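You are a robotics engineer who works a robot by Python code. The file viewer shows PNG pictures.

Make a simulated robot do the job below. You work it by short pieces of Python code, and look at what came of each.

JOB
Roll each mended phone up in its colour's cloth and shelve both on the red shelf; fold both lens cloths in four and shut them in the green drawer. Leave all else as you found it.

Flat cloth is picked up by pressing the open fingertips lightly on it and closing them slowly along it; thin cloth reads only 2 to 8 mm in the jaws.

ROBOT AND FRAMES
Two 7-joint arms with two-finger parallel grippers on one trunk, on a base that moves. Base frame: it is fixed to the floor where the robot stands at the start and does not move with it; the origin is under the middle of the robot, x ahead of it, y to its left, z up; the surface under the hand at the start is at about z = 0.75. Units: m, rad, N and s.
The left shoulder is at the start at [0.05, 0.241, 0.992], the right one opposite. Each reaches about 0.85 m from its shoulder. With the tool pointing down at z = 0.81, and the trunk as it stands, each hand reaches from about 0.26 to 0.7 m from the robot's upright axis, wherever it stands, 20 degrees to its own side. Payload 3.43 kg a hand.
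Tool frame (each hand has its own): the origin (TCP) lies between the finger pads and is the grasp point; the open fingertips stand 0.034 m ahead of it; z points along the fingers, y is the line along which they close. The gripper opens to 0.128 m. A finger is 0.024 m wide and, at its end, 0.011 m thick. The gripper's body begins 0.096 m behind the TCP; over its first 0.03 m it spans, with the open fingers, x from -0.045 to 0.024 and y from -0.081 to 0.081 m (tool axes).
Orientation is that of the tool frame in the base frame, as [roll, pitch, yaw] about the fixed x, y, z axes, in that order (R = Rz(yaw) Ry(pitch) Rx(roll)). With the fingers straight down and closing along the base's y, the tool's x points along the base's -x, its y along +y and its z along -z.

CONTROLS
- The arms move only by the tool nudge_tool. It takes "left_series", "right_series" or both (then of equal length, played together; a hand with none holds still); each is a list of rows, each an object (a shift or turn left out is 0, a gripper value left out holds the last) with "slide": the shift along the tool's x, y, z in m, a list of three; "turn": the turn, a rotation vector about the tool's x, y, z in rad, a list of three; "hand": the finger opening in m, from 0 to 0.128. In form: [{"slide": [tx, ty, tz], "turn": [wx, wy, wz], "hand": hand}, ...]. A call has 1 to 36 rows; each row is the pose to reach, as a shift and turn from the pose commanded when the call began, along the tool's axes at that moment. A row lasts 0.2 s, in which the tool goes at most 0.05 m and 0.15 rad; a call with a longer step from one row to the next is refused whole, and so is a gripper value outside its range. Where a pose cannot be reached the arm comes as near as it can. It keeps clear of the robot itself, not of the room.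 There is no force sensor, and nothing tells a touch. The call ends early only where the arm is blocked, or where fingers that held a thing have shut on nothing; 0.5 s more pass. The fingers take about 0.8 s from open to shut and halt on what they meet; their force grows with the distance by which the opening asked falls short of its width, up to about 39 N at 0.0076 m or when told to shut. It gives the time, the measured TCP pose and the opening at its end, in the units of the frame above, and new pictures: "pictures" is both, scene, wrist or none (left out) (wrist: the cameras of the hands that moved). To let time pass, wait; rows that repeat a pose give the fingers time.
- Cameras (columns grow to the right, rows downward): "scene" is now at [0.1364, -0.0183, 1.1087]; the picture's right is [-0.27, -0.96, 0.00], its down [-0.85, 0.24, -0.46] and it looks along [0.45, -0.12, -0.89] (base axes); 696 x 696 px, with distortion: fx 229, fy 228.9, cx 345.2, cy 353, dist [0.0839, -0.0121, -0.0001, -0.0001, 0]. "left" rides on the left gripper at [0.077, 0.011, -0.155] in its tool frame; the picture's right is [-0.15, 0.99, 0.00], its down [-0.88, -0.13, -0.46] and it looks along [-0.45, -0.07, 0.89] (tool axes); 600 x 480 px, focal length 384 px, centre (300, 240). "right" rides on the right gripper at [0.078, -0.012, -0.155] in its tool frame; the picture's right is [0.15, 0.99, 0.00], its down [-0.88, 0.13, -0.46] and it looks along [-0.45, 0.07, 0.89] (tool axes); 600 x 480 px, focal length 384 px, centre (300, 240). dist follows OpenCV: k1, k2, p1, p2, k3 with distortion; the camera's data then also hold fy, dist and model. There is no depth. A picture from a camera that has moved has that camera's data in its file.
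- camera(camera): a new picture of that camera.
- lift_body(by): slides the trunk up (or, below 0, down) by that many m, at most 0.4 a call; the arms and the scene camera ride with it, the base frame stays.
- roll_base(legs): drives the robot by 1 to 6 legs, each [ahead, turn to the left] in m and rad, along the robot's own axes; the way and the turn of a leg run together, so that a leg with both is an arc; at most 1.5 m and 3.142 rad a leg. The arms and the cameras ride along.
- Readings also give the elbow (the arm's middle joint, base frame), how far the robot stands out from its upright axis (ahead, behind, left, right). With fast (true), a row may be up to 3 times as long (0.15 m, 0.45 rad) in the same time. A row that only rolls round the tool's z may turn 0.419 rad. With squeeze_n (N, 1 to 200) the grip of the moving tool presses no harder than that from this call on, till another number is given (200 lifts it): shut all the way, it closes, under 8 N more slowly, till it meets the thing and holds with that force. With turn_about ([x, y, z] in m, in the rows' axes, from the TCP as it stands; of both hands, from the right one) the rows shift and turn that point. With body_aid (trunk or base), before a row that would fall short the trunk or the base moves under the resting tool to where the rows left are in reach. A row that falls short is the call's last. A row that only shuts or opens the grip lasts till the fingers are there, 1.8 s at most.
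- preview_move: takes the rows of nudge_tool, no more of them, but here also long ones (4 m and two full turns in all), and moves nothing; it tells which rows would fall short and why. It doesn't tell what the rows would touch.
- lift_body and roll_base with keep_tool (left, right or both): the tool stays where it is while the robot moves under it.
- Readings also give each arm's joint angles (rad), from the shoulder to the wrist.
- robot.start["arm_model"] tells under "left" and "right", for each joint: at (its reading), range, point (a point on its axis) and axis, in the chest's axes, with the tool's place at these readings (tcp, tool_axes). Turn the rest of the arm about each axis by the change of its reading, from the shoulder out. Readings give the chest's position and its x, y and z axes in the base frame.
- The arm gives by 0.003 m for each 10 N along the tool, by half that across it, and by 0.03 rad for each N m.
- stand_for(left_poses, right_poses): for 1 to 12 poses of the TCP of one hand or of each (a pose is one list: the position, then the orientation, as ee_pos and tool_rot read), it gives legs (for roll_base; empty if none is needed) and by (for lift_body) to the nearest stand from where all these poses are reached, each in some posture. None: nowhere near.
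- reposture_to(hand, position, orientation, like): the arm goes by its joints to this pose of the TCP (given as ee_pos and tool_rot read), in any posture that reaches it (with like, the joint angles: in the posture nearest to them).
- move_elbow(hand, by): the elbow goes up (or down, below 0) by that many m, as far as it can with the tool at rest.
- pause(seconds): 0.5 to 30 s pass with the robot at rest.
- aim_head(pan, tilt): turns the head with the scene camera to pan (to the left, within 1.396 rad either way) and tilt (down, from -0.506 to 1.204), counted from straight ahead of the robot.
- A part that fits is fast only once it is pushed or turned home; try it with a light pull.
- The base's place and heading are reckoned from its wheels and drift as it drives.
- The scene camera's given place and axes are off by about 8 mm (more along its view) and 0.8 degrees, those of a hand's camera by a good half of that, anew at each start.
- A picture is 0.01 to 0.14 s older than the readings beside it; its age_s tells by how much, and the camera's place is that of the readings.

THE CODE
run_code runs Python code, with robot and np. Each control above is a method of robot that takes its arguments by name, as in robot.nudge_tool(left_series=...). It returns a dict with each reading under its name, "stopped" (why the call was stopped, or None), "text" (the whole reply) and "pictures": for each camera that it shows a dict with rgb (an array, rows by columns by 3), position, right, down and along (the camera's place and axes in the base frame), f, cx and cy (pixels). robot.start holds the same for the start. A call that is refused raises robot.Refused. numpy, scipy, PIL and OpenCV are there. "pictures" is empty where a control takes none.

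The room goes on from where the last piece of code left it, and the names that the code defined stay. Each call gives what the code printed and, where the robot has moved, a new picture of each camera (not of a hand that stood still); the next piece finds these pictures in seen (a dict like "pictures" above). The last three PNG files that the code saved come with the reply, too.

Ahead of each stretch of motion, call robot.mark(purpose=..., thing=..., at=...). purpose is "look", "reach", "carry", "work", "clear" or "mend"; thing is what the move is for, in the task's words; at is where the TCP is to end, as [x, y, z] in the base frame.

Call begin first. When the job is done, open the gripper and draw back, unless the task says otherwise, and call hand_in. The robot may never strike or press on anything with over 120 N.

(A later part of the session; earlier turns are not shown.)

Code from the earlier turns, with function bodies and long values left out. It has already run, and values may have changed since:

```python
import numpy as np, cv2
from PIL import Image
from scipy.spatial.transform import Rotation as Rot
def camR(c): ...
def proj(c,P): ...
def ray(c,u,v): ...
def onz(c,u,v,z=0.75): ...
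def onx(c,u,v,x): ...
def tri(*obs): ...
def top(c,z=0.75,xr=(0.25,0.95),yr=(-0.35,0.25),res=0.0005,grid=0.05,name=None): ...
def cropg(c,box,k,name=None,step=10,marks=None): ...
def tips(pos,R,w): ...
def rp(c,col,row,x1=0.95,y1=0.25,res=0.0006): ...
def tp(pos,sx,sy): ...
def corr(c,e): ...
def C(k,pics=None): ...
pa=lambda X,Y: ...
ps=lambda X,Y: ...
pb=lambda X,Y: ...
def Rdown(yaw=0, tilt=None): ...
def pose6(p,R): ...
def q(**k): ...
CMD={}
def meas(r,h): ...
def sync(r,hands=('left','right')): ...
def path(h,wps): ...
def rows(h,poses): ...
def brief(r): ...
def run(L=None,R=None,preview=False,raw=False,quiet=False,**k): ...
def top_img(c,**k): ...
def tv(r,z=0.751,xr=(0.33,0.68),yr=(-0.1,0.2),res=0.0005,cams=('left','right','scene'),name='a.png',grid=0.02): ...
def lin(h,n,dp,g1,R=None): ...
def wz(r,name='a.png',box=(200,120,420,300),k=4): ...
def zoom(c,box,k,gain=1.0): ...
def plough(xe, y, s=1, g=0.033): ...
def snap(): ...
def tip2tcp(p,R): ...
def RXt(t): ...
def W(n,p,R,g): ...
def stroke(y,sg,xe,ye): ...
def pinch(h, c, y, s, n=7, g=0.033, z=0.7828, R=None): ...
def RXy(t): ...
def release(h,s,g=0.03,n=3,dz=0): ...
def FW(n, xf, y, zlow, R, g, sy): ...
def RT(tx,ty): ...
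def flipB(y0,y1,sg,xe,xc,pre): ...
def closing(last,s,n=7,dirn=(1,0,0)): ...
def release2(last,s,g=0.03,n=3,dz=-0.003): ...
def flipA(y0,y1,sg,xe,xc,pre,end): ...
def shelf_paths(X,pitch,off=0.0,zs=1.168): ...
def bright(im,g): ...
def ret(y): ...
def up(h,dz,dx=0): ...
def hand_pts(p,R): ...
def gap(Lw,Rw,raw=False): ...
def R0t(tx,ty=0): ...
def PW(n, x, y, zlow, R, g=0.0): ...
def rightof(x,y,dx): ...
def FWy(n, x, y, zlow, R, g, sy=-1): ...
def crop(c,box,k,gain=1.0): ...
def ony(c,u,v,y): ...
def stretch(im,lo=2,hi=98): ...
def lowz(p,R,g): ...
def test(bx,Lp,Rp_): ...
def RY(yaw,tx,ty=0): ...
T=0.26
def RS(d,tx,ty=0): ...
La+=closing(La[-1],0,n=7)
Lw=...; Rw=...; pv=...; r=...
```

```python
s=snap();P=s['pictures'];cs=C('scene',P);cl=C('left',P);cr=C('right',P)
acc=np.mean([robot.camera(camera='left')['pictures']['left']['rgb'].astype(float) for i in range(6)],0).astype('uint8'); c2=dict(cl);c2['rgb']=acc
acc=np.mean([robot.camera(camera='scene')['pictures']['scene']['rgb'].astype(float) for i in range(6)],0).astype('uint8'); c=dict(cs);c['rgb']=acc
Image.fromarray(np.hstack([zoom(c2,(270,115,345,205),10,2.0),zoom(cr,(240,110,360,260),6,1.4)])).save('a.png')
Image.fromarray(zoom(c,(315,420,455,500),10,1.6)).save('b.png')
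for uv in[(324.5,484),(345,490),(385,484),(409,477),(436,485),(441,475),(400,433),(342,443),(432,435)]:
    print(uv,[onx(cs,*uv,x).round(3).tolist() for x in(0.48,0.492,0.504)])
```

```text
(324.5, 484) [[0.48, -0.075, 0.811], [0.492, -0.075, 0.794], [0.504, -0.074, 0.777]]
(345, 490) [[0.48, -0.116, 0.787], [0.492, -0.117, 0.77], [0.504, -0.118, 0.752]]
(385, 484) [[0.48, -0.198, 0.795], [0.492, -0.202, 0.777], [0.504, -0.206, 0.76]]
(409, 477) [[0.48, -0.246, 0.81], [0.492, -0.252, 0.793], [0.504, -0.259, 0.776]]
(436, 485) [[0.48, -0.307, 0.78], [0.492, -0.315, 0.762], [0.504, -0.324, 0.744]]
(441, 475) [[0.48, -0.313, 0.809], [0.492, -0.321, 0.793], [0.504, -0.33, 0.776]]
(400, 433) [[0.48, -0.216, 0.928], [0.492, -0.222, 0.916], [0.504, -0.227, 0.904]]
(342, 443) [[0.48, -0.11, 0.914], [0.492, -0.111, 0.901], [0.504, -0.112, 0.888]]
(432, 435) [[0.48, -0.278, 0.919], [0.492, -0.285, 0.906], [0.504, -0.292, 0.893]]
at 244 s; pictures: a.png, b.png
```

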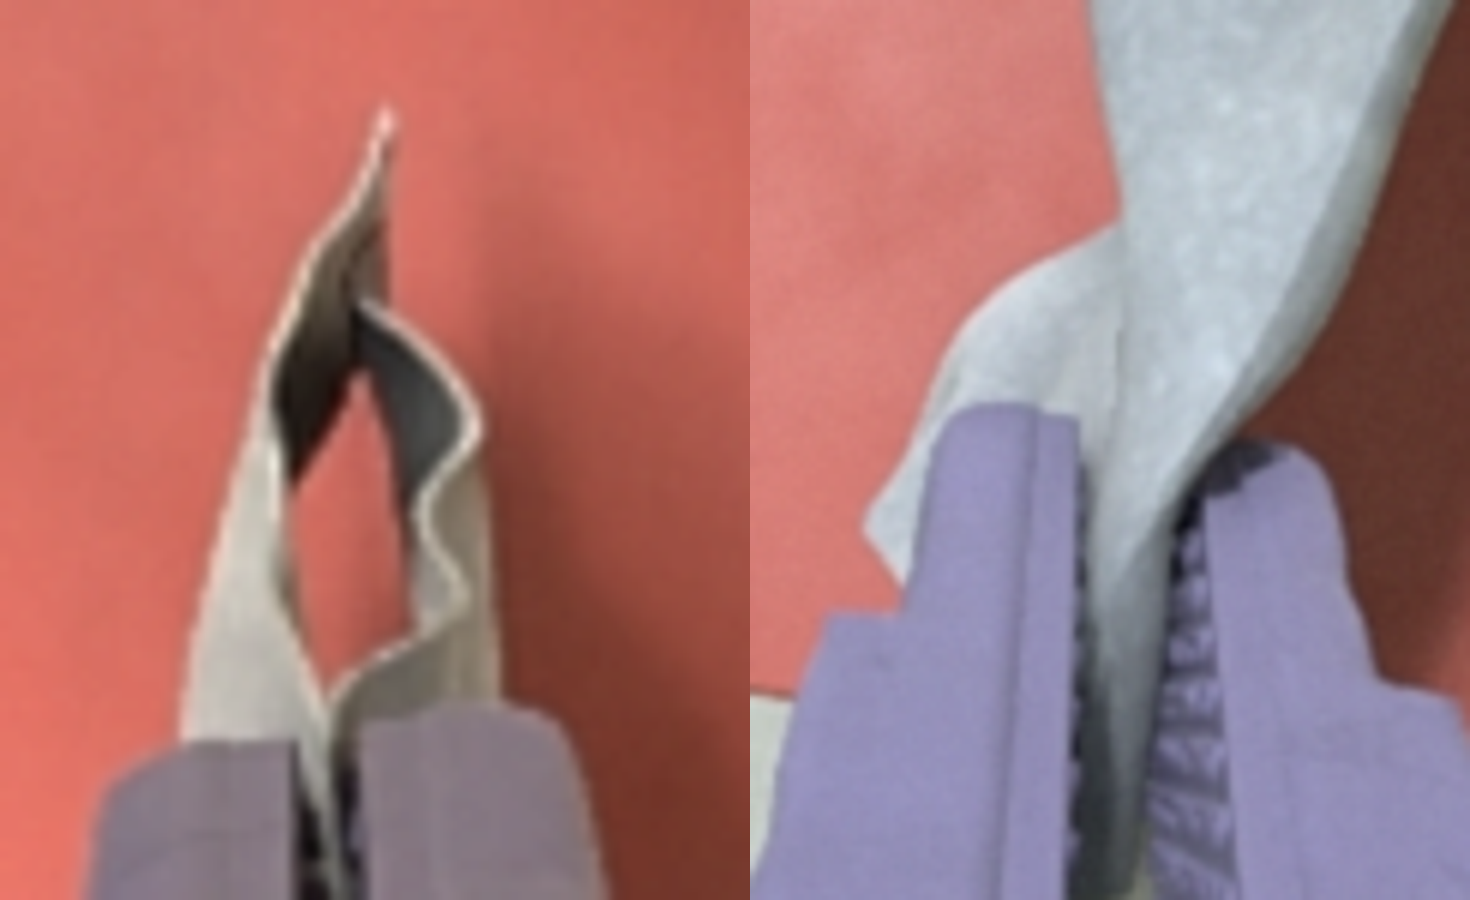

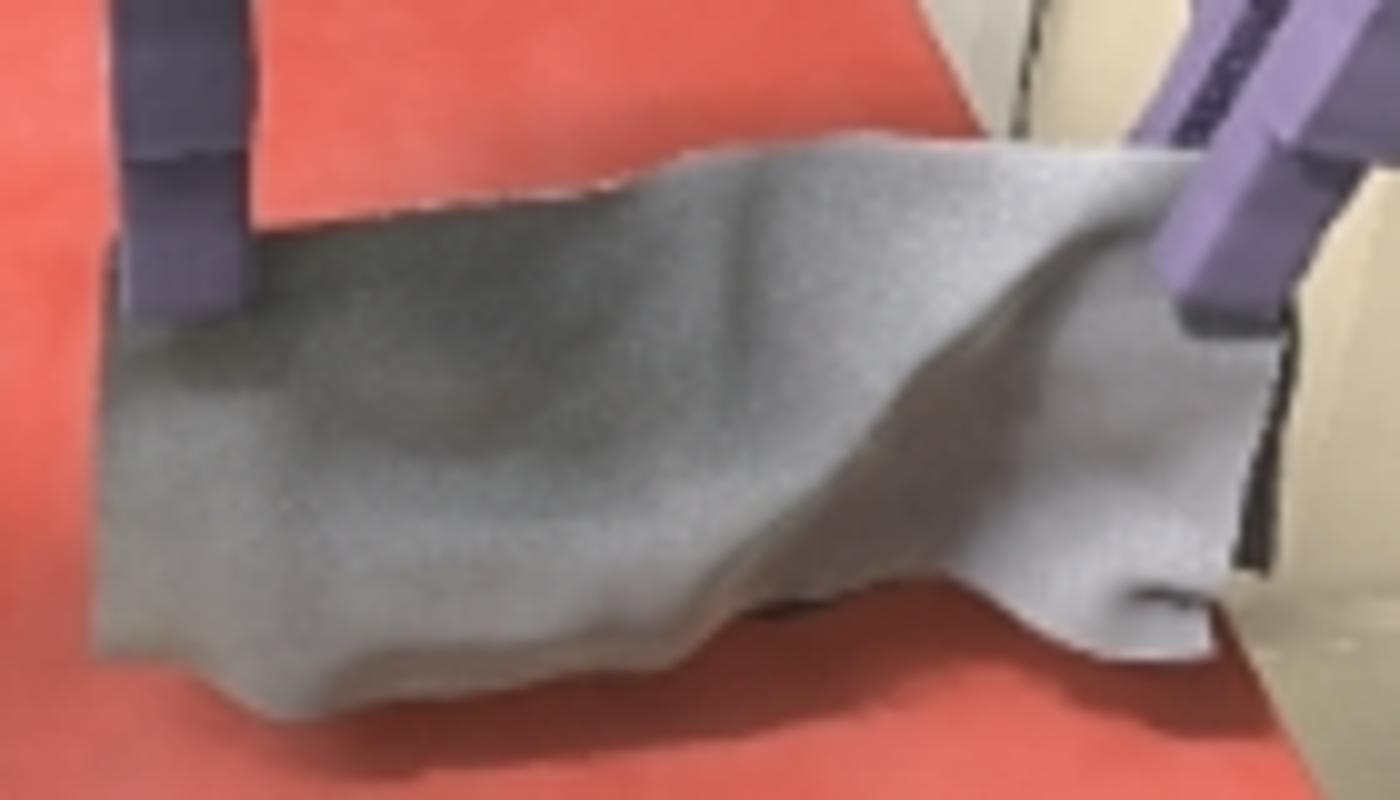

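```python
print(tri((cl,308.7,125.5),(cs,324.5,485.5)))
yl,yr=-0.072,-0.279
Lw=[W(3,[0.507,yl-0.004,0.885],RS(0,0,-0.05),0)]
Rw=[W(3,[0.507,yr-0.004,0.870],RS(0,0.08,-0.05),0)]
lay=[(0.497,0.85,-0.18),(0.46,0.816,-0.26),(0.42,0.783,-0.31),(0.39,0.761,-0.36)]
offs=[(0.004,-0.013),(0.009,-0.009),(0.012,-0.005),(0.013,0.0)]
for (x,z,t),(ox,oz) in zip(lay,offs):
    Lw.append(W(2,[x,yl,z],RS(0,0,t),0)); Rw.append(W(2,[x+ox,yr,z+oz],RS(0,0.08,t*1.15),0))
Lw+=[W(2,[0.386,yl,0.7655],RS(0,0,-0.36),0.026),W(1,[0.384,yl,0.768],RS(0,0,-0.36),0.026),W(4,[0.362,yl,0.812],RS(0,0,-0.25),0.03)]
Rw+=[W(2,[0.399,yr,0.767],RS(0,0.08,-0.42),0.028),W(1,[0.395,yr,0.769],RS(0,0.08,-0.42),0.028),W(4,[0.362,yr,0.812],RS(0,0.05,-0.3),0.03)]
print(gap(Lw,Rw))
pv=run(L=Lw,R=Rw,preview=True)
if 'every row is in reach' in pv['text']:
    robot.mark(purpose="work",thing="grey lens cloth: lay the first fold flat",at=[float(v) for v in Lw[4][1]])
    r=run(L=Lw,R=Rw,pictures='both')
    s=snap();P=s['pictures']
    tv(s,z=0.752,xr=(0.34,0.56),yr=(-0.34,0.0),res=0.0006,name='a.png')
```

```text
(array([ 0.4998, -0.0736,  0.7779]), [0.0009, 0.0009])
[0.096 0.086 0.074 0.074 0.074 0.074 0.074 0.074 0.074 0.073 0.073 0.073 0.073 0.073 0.072 0.071 0.07  0.069]
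left 18 max step 0.0281 0.065
right 18 max step 0.0253 0.079
every row is in reach
left [ 0.3537 -0.0717  0.845 ] w 0.0299 err mm [0.1 0.3 0.1] rot [ 0.002 -0.003  0.002] q [1.88, 0.188, -1.866, 2.046, 1.489, -1.295, 0.288] elb [0.334, 0.21, 1.171]
right [ 0.3522 -0.2805  0.8443] w 0.0309 err mm [ 0.2  0.1 -0.1] rot [-0.005 -0.001  0.003] q [1.871, 1.068, -1.951, 2.452, -1.862, 1.288, -0.14] elb [0.201, -0.575, 1.124]
t 248.6 stopped None base [-0.0079, -0.0706, 0.0] chest [-0.0108, -0.0719, 1.0822]
at 249 s; pictures: scene, right, left, a.png
```

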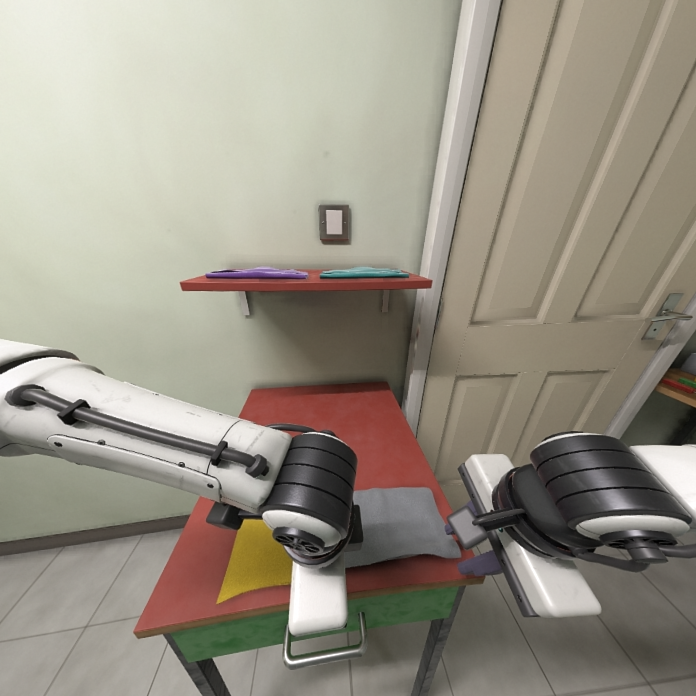

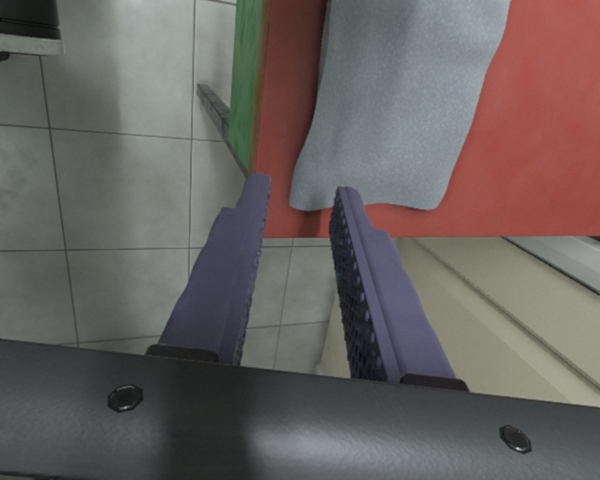

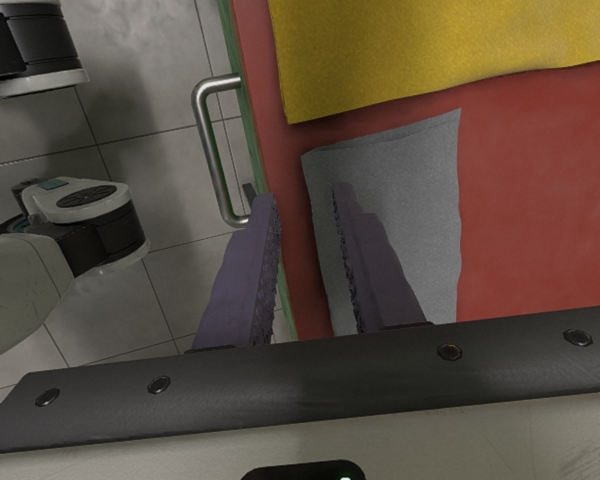

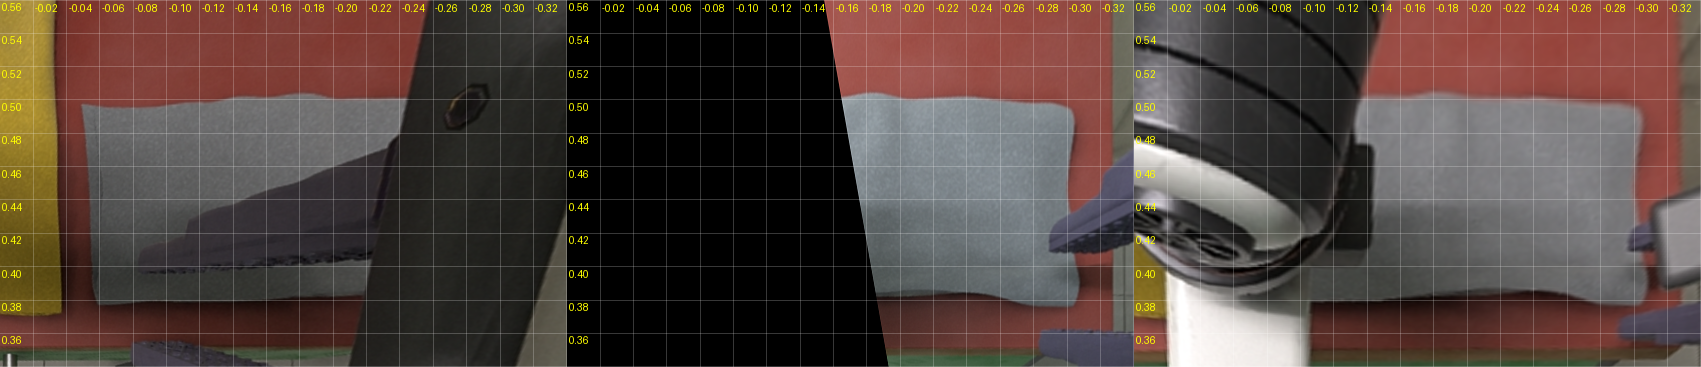

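```python
def avg(k,P,n=8):
    c=dict(C(k,P)); c['rgb']=np.mean([robot.camera(camera=k)['pictures'][k]['rgb'].astype(float) for i in range(n)],0).astype('uint8'); return c
cl=avg('left',P);cr=avg('right',P);cs=avg('scene',P)
Image.fromarray(zoom(cl,(290,90,490,330),5,2.0)).save('a.png')
Image.fromarray(zoom(cr,(280,0,520,230),5,1.4)).save('b.png')
Image.fromarray(zoom(cs,(350,475,475,575),9,1.4)).save('c.png')
```

```text
at 249 s; pictures: a.png, b.png, c.png
```

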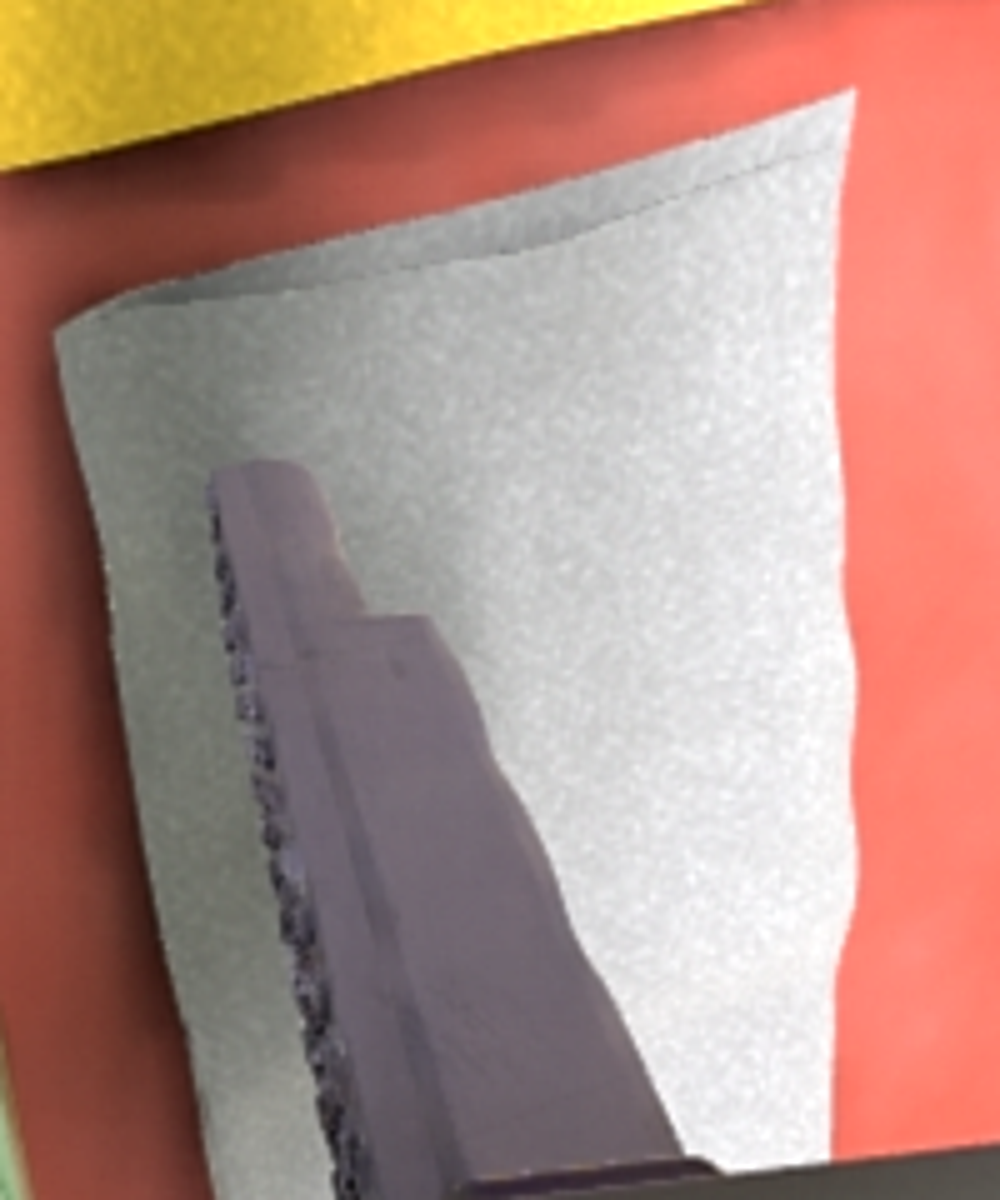

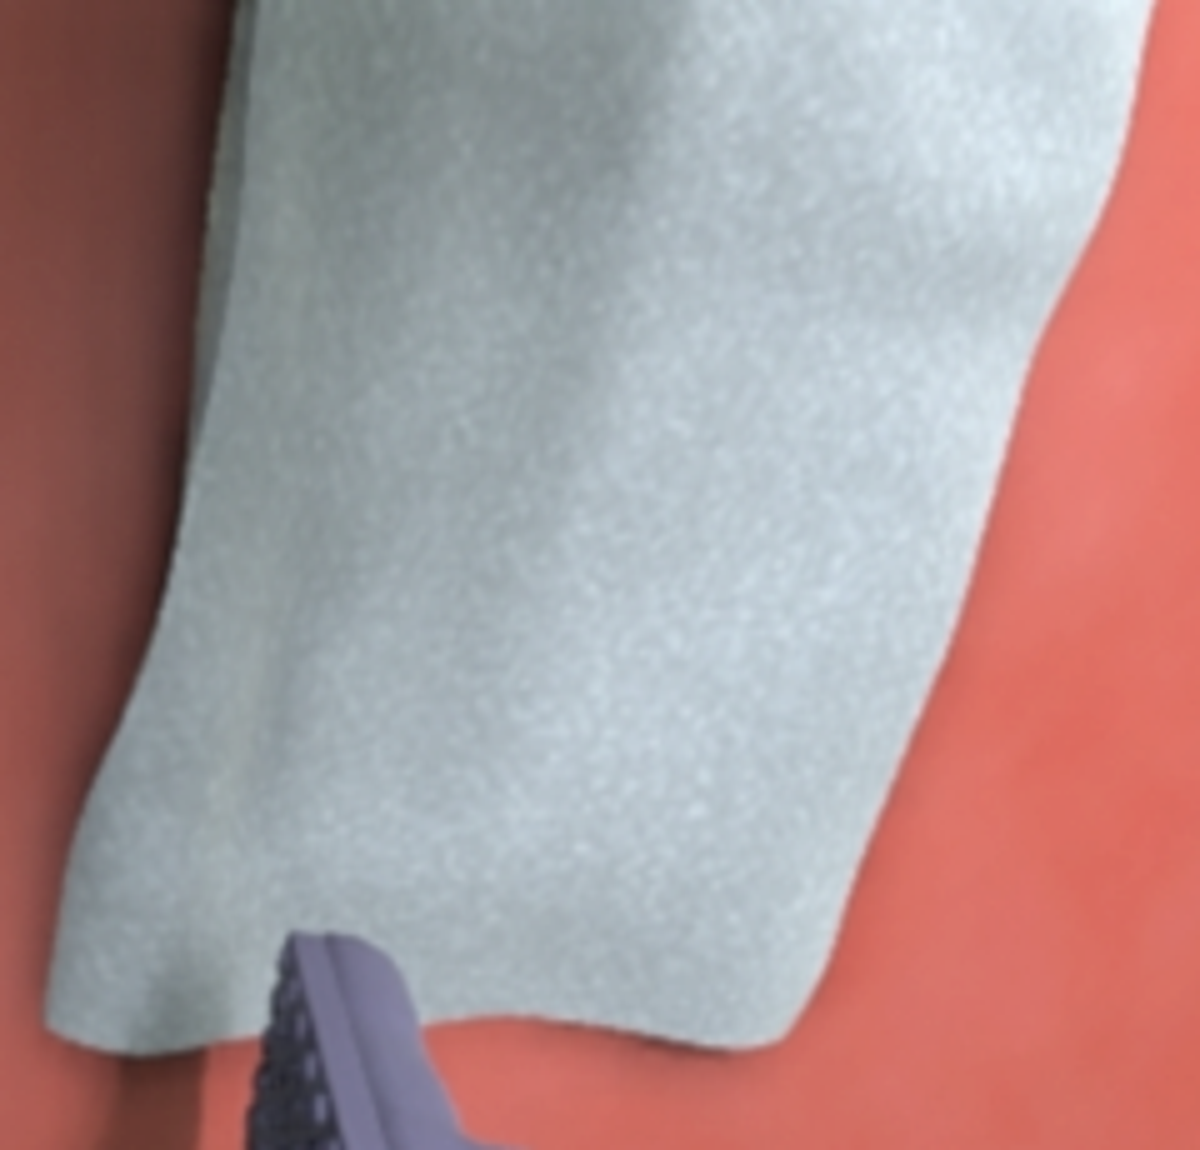

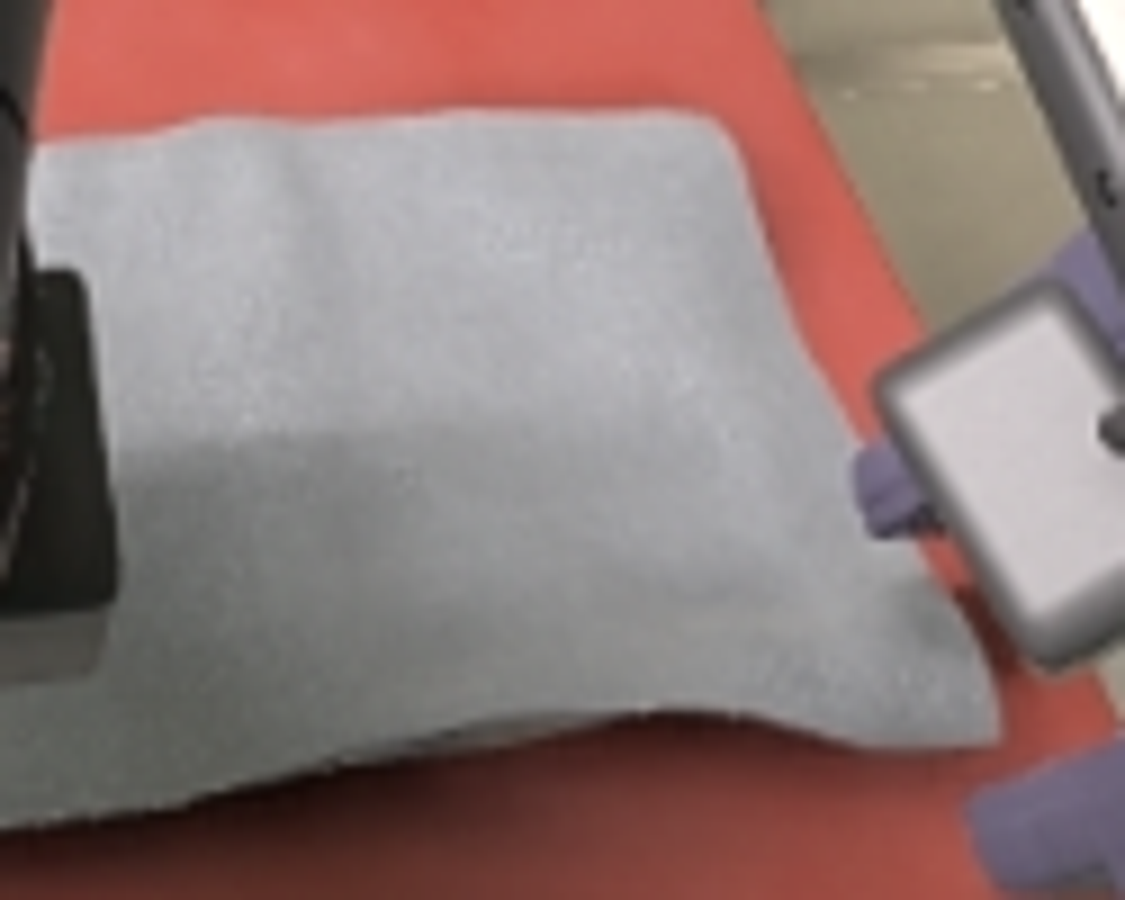

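```python
ym=-0.1775
def RN(ty,tx=0): return R0t(tx,ty)   # yaw 0; ty<0: wrist toward the robot
Lw=[W(4,[0.375,-0.085,0.812],Rdown(-1.1,[0,-0.25,0]),0.033),W(4,[0.405,-0.13,0.80],Rdown(-0.55,[0,-0.26,0]),0.036),W(5,[0.423,ym,0.772],RN(-T),0.036),W(2,[0.423,ym,0.7526],RN(-T),0.036)]
Rw=[W(4,[0.44,-0.28,0.82],Rdown(-1.15,[0.05,0.0,0]),0.033),W(4,[0.51,-0.245,0.82],Rdown(-0.62,[0.03,0.2,0]),0.036),W(5,[0.515,-0.19,0.81],Rdown(-0.05,[0,T,0]),0.036),W(2,[0.505,ym,0.80],RN(T),0.036)]
La=path('left',Lw); Ra=path('right',Rw)
La+=closing(La[-1],0,n=7)
p,Rr_,g=La[-1]
La+=[(p+np.array([-0.004,0,0.006]),Rr_,0),(p+np.array([-0.011,0,0.009]),Rr_,0),(p+np.array([-0.018,0,0.008]),Rr_,0)]
Ra+=[Ra[-1]]*(len(La)-len(Ra))
print(gap(La,Ra,raw=True))
pv=run(L=La,R=Ra,raw=True,preview=True)
```

```text
[0.07  0.074 0.078 0.084 0.088 0.088 0.085 0.081 0.072 0.063 0.058 0.057 0.057 0.057 0.055 0.055 0.055 0.055 0.055 0.055 0.055 0.055 0.055 0.055 0.06  0.066]
left 26 max step 0.0162 0.138
right 26 max step 0.0259 0.14
every row is in reach
at 249 s; pictures: scene
```

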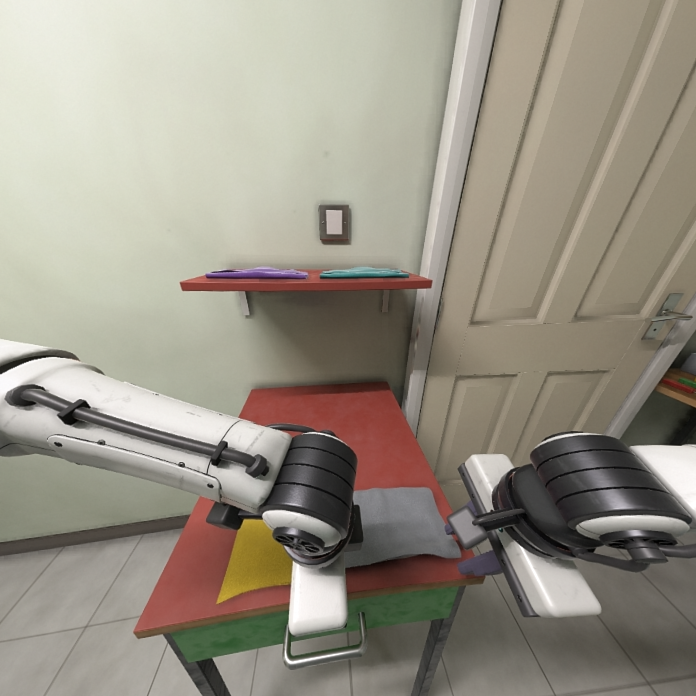

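```python
robot.mark(purpose="reach",thing="grey lens cloth: middle of the half-folded strip, for the second fold",at=[float(v) for v in La[12][0]])
r=run(L=La[:13],R=Ra[:13],raw=True,pictures='both')
s=snap();P=s['pictures']
cl=avg('left',P);cr=avg('right',P)
def gain(c,g): 
    c=dict(c); c['rgb']=np.clip(c['rgb'].astype(float)*g,0,255).astype('uint8'); return c
Image.fromarray(np.vstack([top_img(gain(c,g),z=0.752,xr=(0.36,0.53),yr=(-0.33,-0.03),res=0.00025,grid=0.02) for c,g in((cl,1.8),(cr,1.4))])).save('a.png')
```

```text
left [ 0.4146 -0.1776  0.8044] w 0.0359 err mm [ 0.3 -0.1 -0.5] rot [0.002 0.    0.004] q [1.717, -0.136, -1.869, 1.51, 1.471, -1.286, 1.677] elb [0.341, 0.109, 1.119]
right [ 0.5245 -0.1895  0.843 ] w 0.0369 err mm [0.8 0.5 0.1] rot [-0.006  0.005  0.003] q [1.644, 0.237, -1.766, 0.953, -1.243, 1.672, -2.391] elb [0.345, -0.366, 1.099]
t 251.7 stopped None base [-0.0079, -0.0706, 0.0] chest [-0.0107, -0.0719, 1.0805]
at 252 s; pictures: scene, right, left, a.png
```

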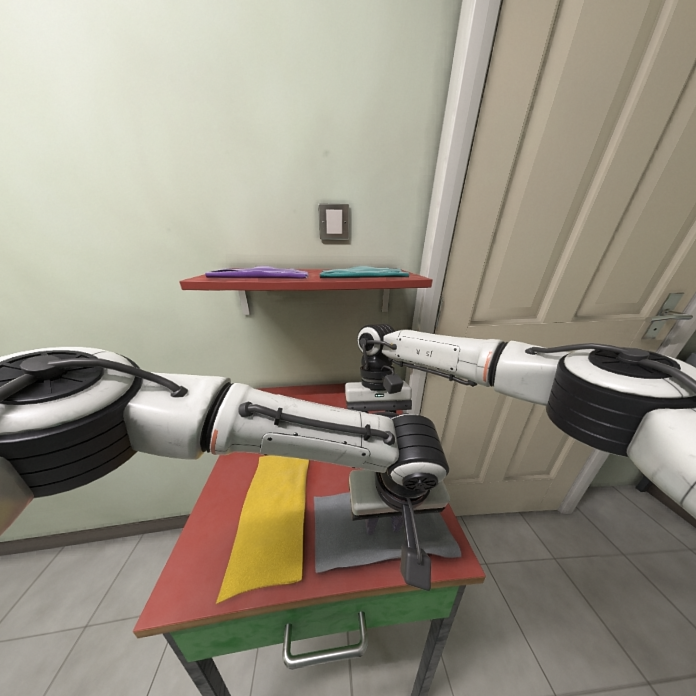

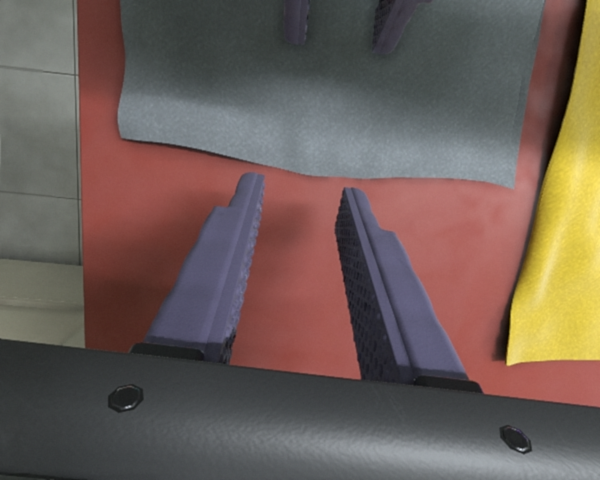

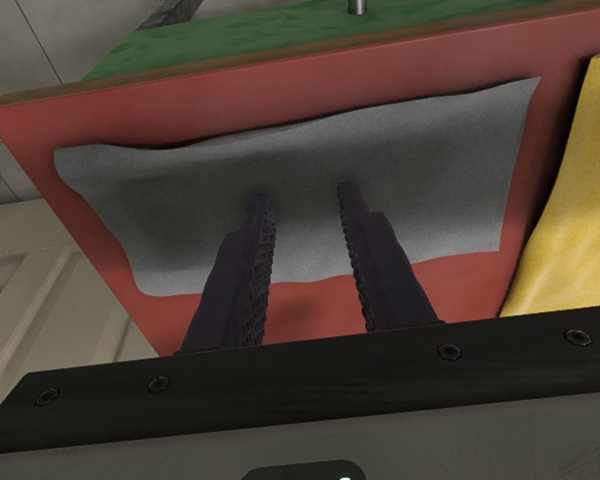

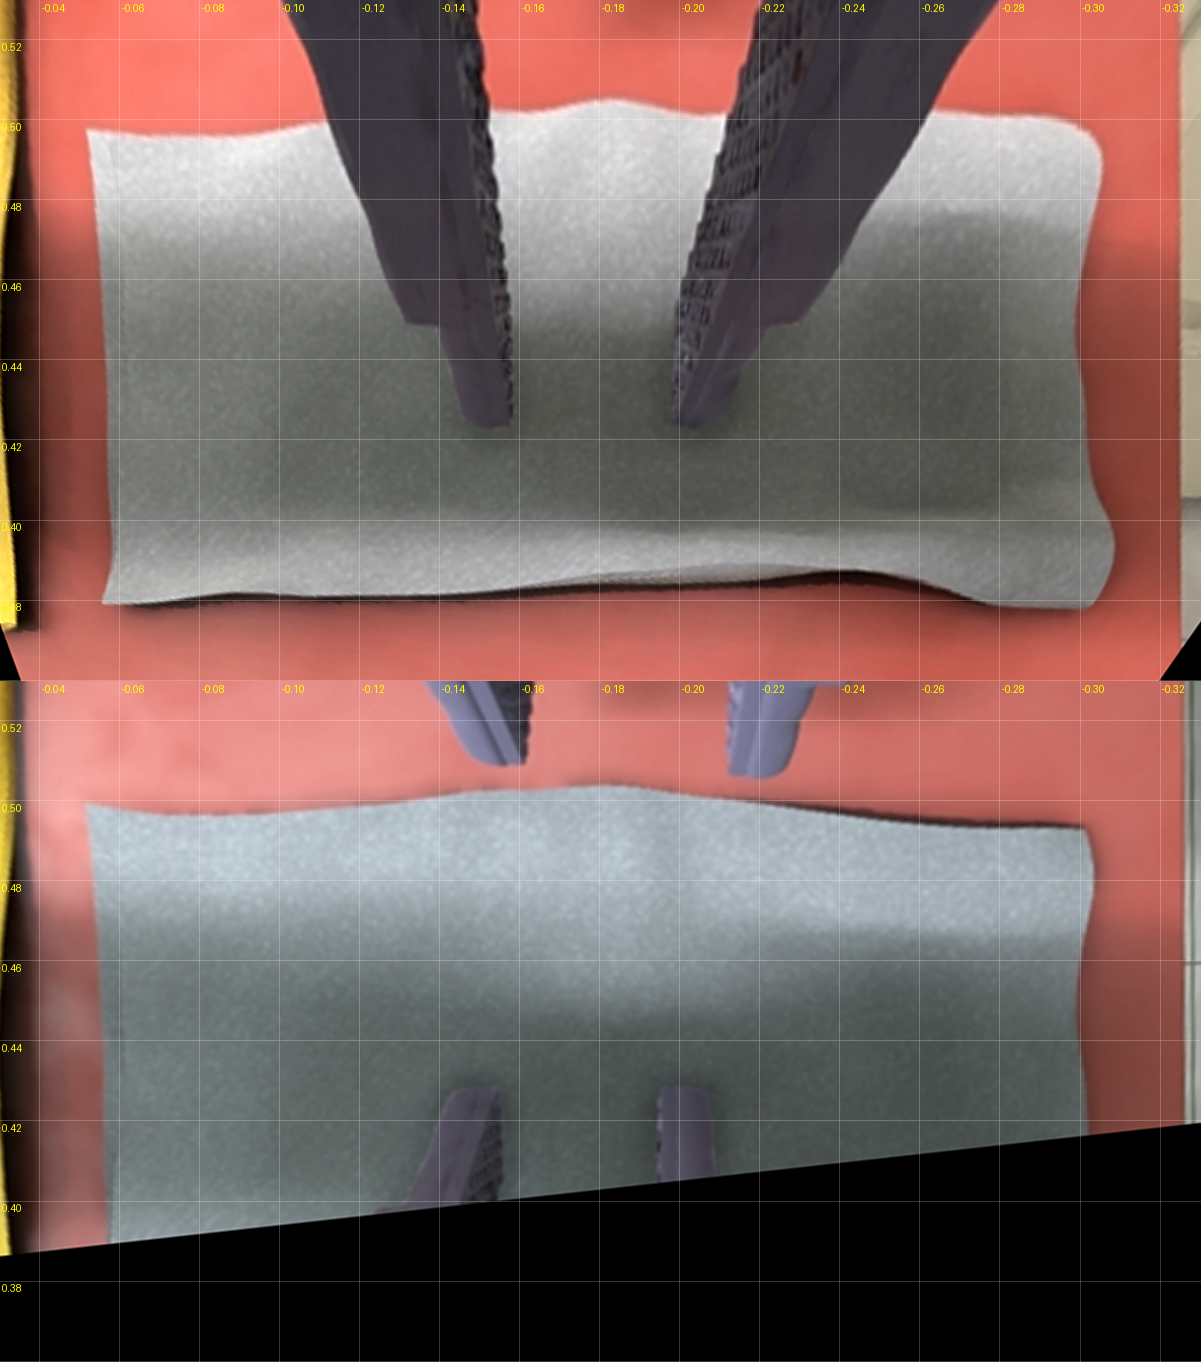

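```python
robot.mark(purpose="work",thing="grey lens cloth: pinch the middle by the fold and bare the lower layer's edge",at=[float(v) for v in La[-1][0]])
r=run(L=La[13:],R=Ra[13:],raw=True,pictures='both')
s=snap();P=s['pictures']
cl=avg('left',P);cr=avg('right',P)
Image.fromarray(np.vstack([top_img(gain(c,g),z=0.752,xr=(0.35,0.53),yr=(-0.33,-0.03),res=0.00025,grid=0.02) for c,g in((cl,1.8),(cr,1.4))])).save('a.png')
```

```text
left [ 0.3966 -0.1774  0.7937] w 0.0018 err mm [ 0.3  0.1 -0.3] rot [-0.002 -0.002  0.001] q [1.7, -0.138, -1.876, 1.569, 1.435, -1.283, 1.744] elb [0.342, 0.109, 1.114]
right [ 0.5144 -0.1775  0.8328] w 0.0369 err mm [ 0.7  0.  -0.1] rot [ 0.     0.002 -0.001] q [1.628, 0.244, -1.763, 1.014, -1.25, 1.641, -2.388] elb [0.345, -0.368, 1.094]
t 256.4 stopped None base [-0.0079, -0.0706, 0.0] chest [-0.0106, -0.0719, 1.0805]
at 256 s; pictures: scene, right, left, a.png
```

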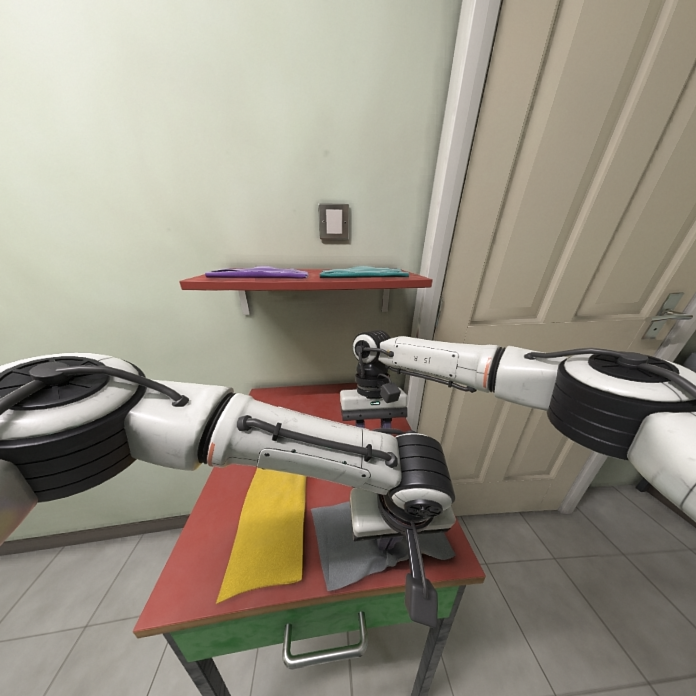

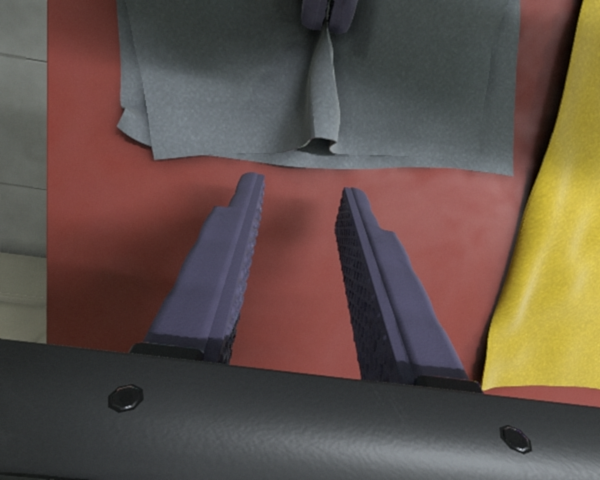

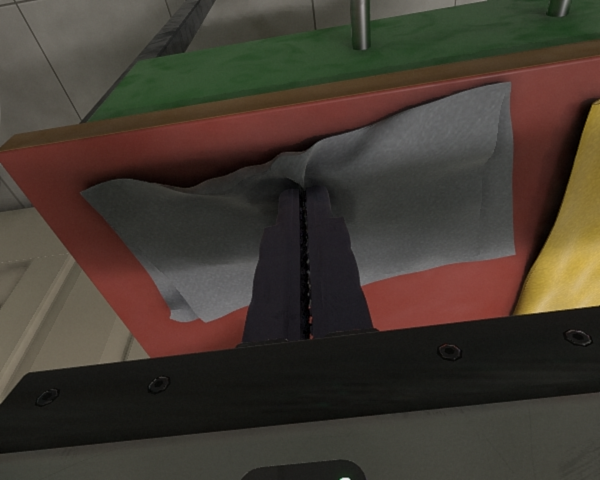

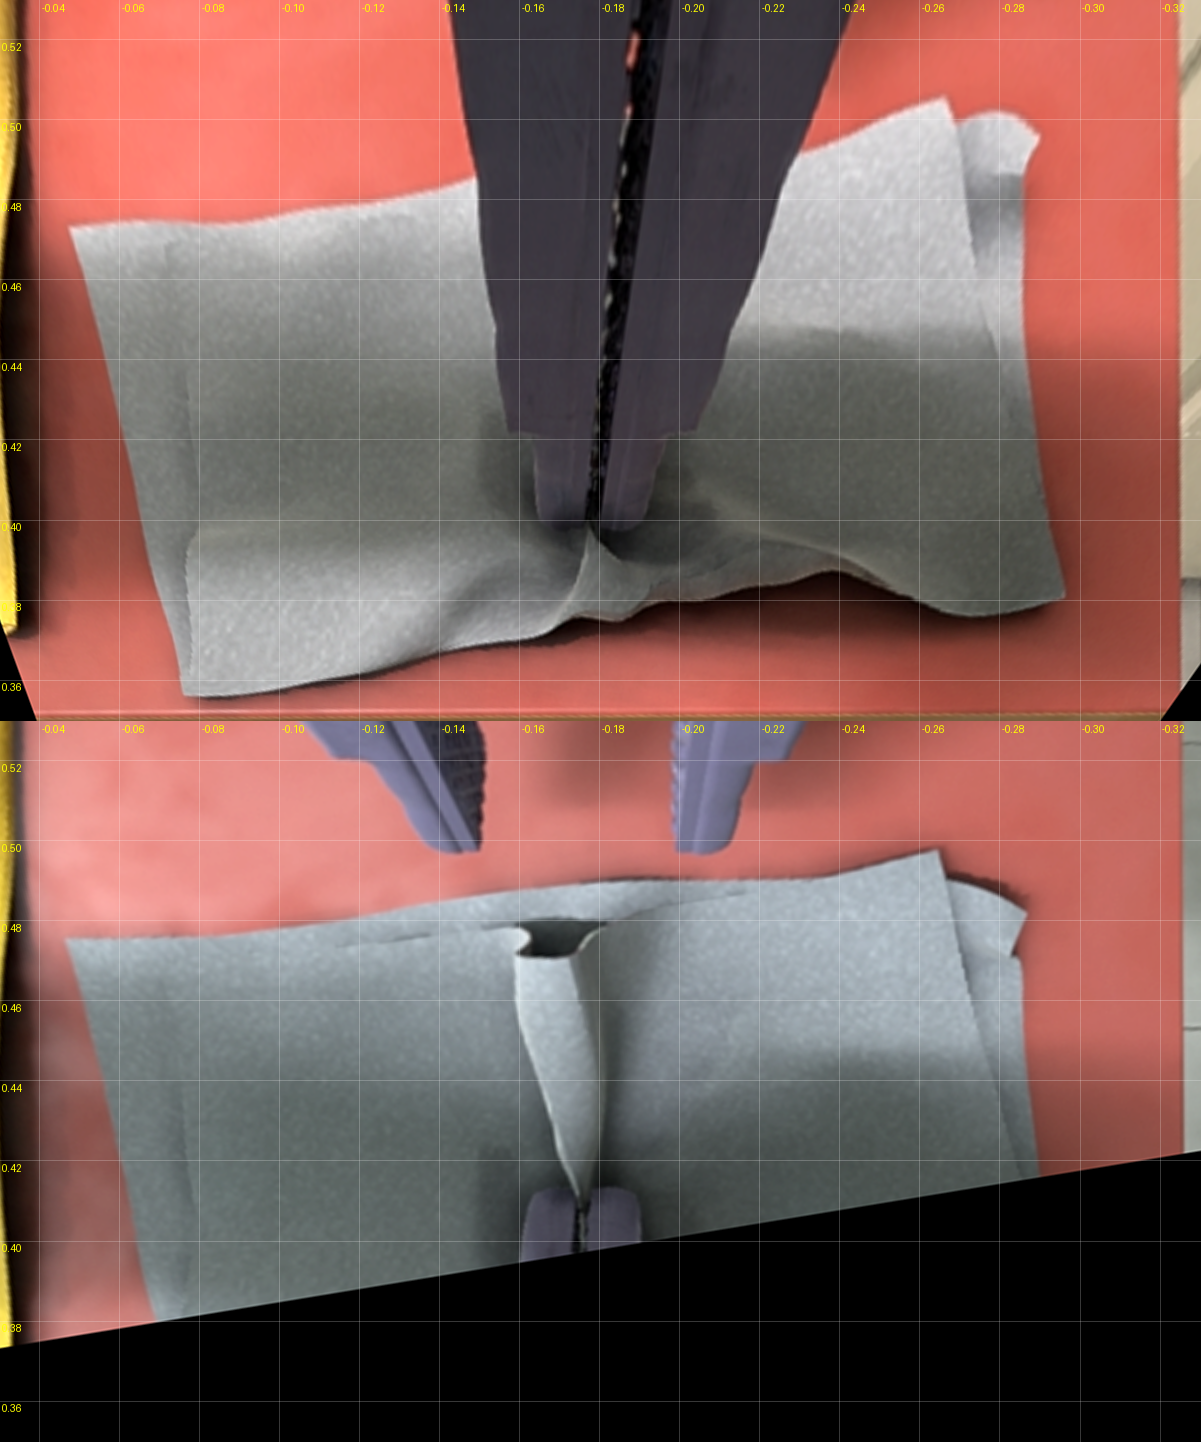

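```python
Rr=Rot.from_rotvec([0,0,0.08]).as_matrix()@RN(0.31)
Rl=Rot.from_rotvec([0,0,0.06]).as_matrix()@RN(-0.29)
tl=CMD['left'][0]+CMD['left'][1]@np.array([0,0,0.034]); print(tl)
Ra=path('right',[W(3,[0.477,-0.169,0.772],Rr,0.036),W(1,[0.4745,-0.1685,0.760],Rr,0.036),W(2,[0.4745,-0.1685,0.7522],Rr,0.036)])
La=path('left',[W(3,tl+[-0.001,0,-0.002],Rl,0),(3,None,None,None)])
Ra+=closing(Ra[-1],0,n=7); La+=[La[-1]]*(len(Ra)-len(La))
print(gap(La,Ra,raw=True))
pv=run(L=La,R=Ra,raw=True,preview=True)
if 'every row is in reach' in pv['text']:
    robot.mark(purpose="reach",thing="grey lens cloth: pinch both layers at the middle of the open edge",at=[float(v) for v in Ra[-1][0]])
    r=run(L=La,R=Ra,raw=True,pictures='both')
    s=snap();P=s['pictures']
    cl=avg('left',P);cr=avg('right',P)
    Image.fromarray(np.vstack([top_img(gain(c,g),z=0.752,xr=(0.35,0.53),yr=(-0.33,-0.03),res=0.00025,grid=0.02) for c,g in((cl,1.8),(cr,1.4))])).save('a.png')
```

```text
[ 0.405  -0.1775  0.7611]
[0.057 0.05  0.045 0.04  0.04  0.04  0.04  0.04  0.04  0.04  0.04  0.04  0.04  0.04 ]
left 14 max step 0.0015 0.022
right 14 max step 0.0154 0.031
every row is in reach
left [ 0.395  -0.1782  0.7916] w 0.0018 err mm [ 0.7 -0.1 -0.1] rot [-0.004  0.002  0.002] q [1.714, -0.162, -1.901, 1.573, 1.424, -1.281, 1.836] elb [0.34, 0.102, 1.118]
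right [ 0.4859 -0.1675  0.7868] w 0.0081 err mm [1.1 0.2 1.7] rot [-0.002  0.001  0.001] q [1.566, 0.232, -1.819, 1.075, -1.244, 1.583, -2.412] elb [0.346, -0.365, 1.074]
t 265.5 stopped None base [-0.0079, -0.0706, 0.0] chest [-0.011, -0.0719, 1.0807]
at 266 s; pictures: scene, right, left, a.png
```

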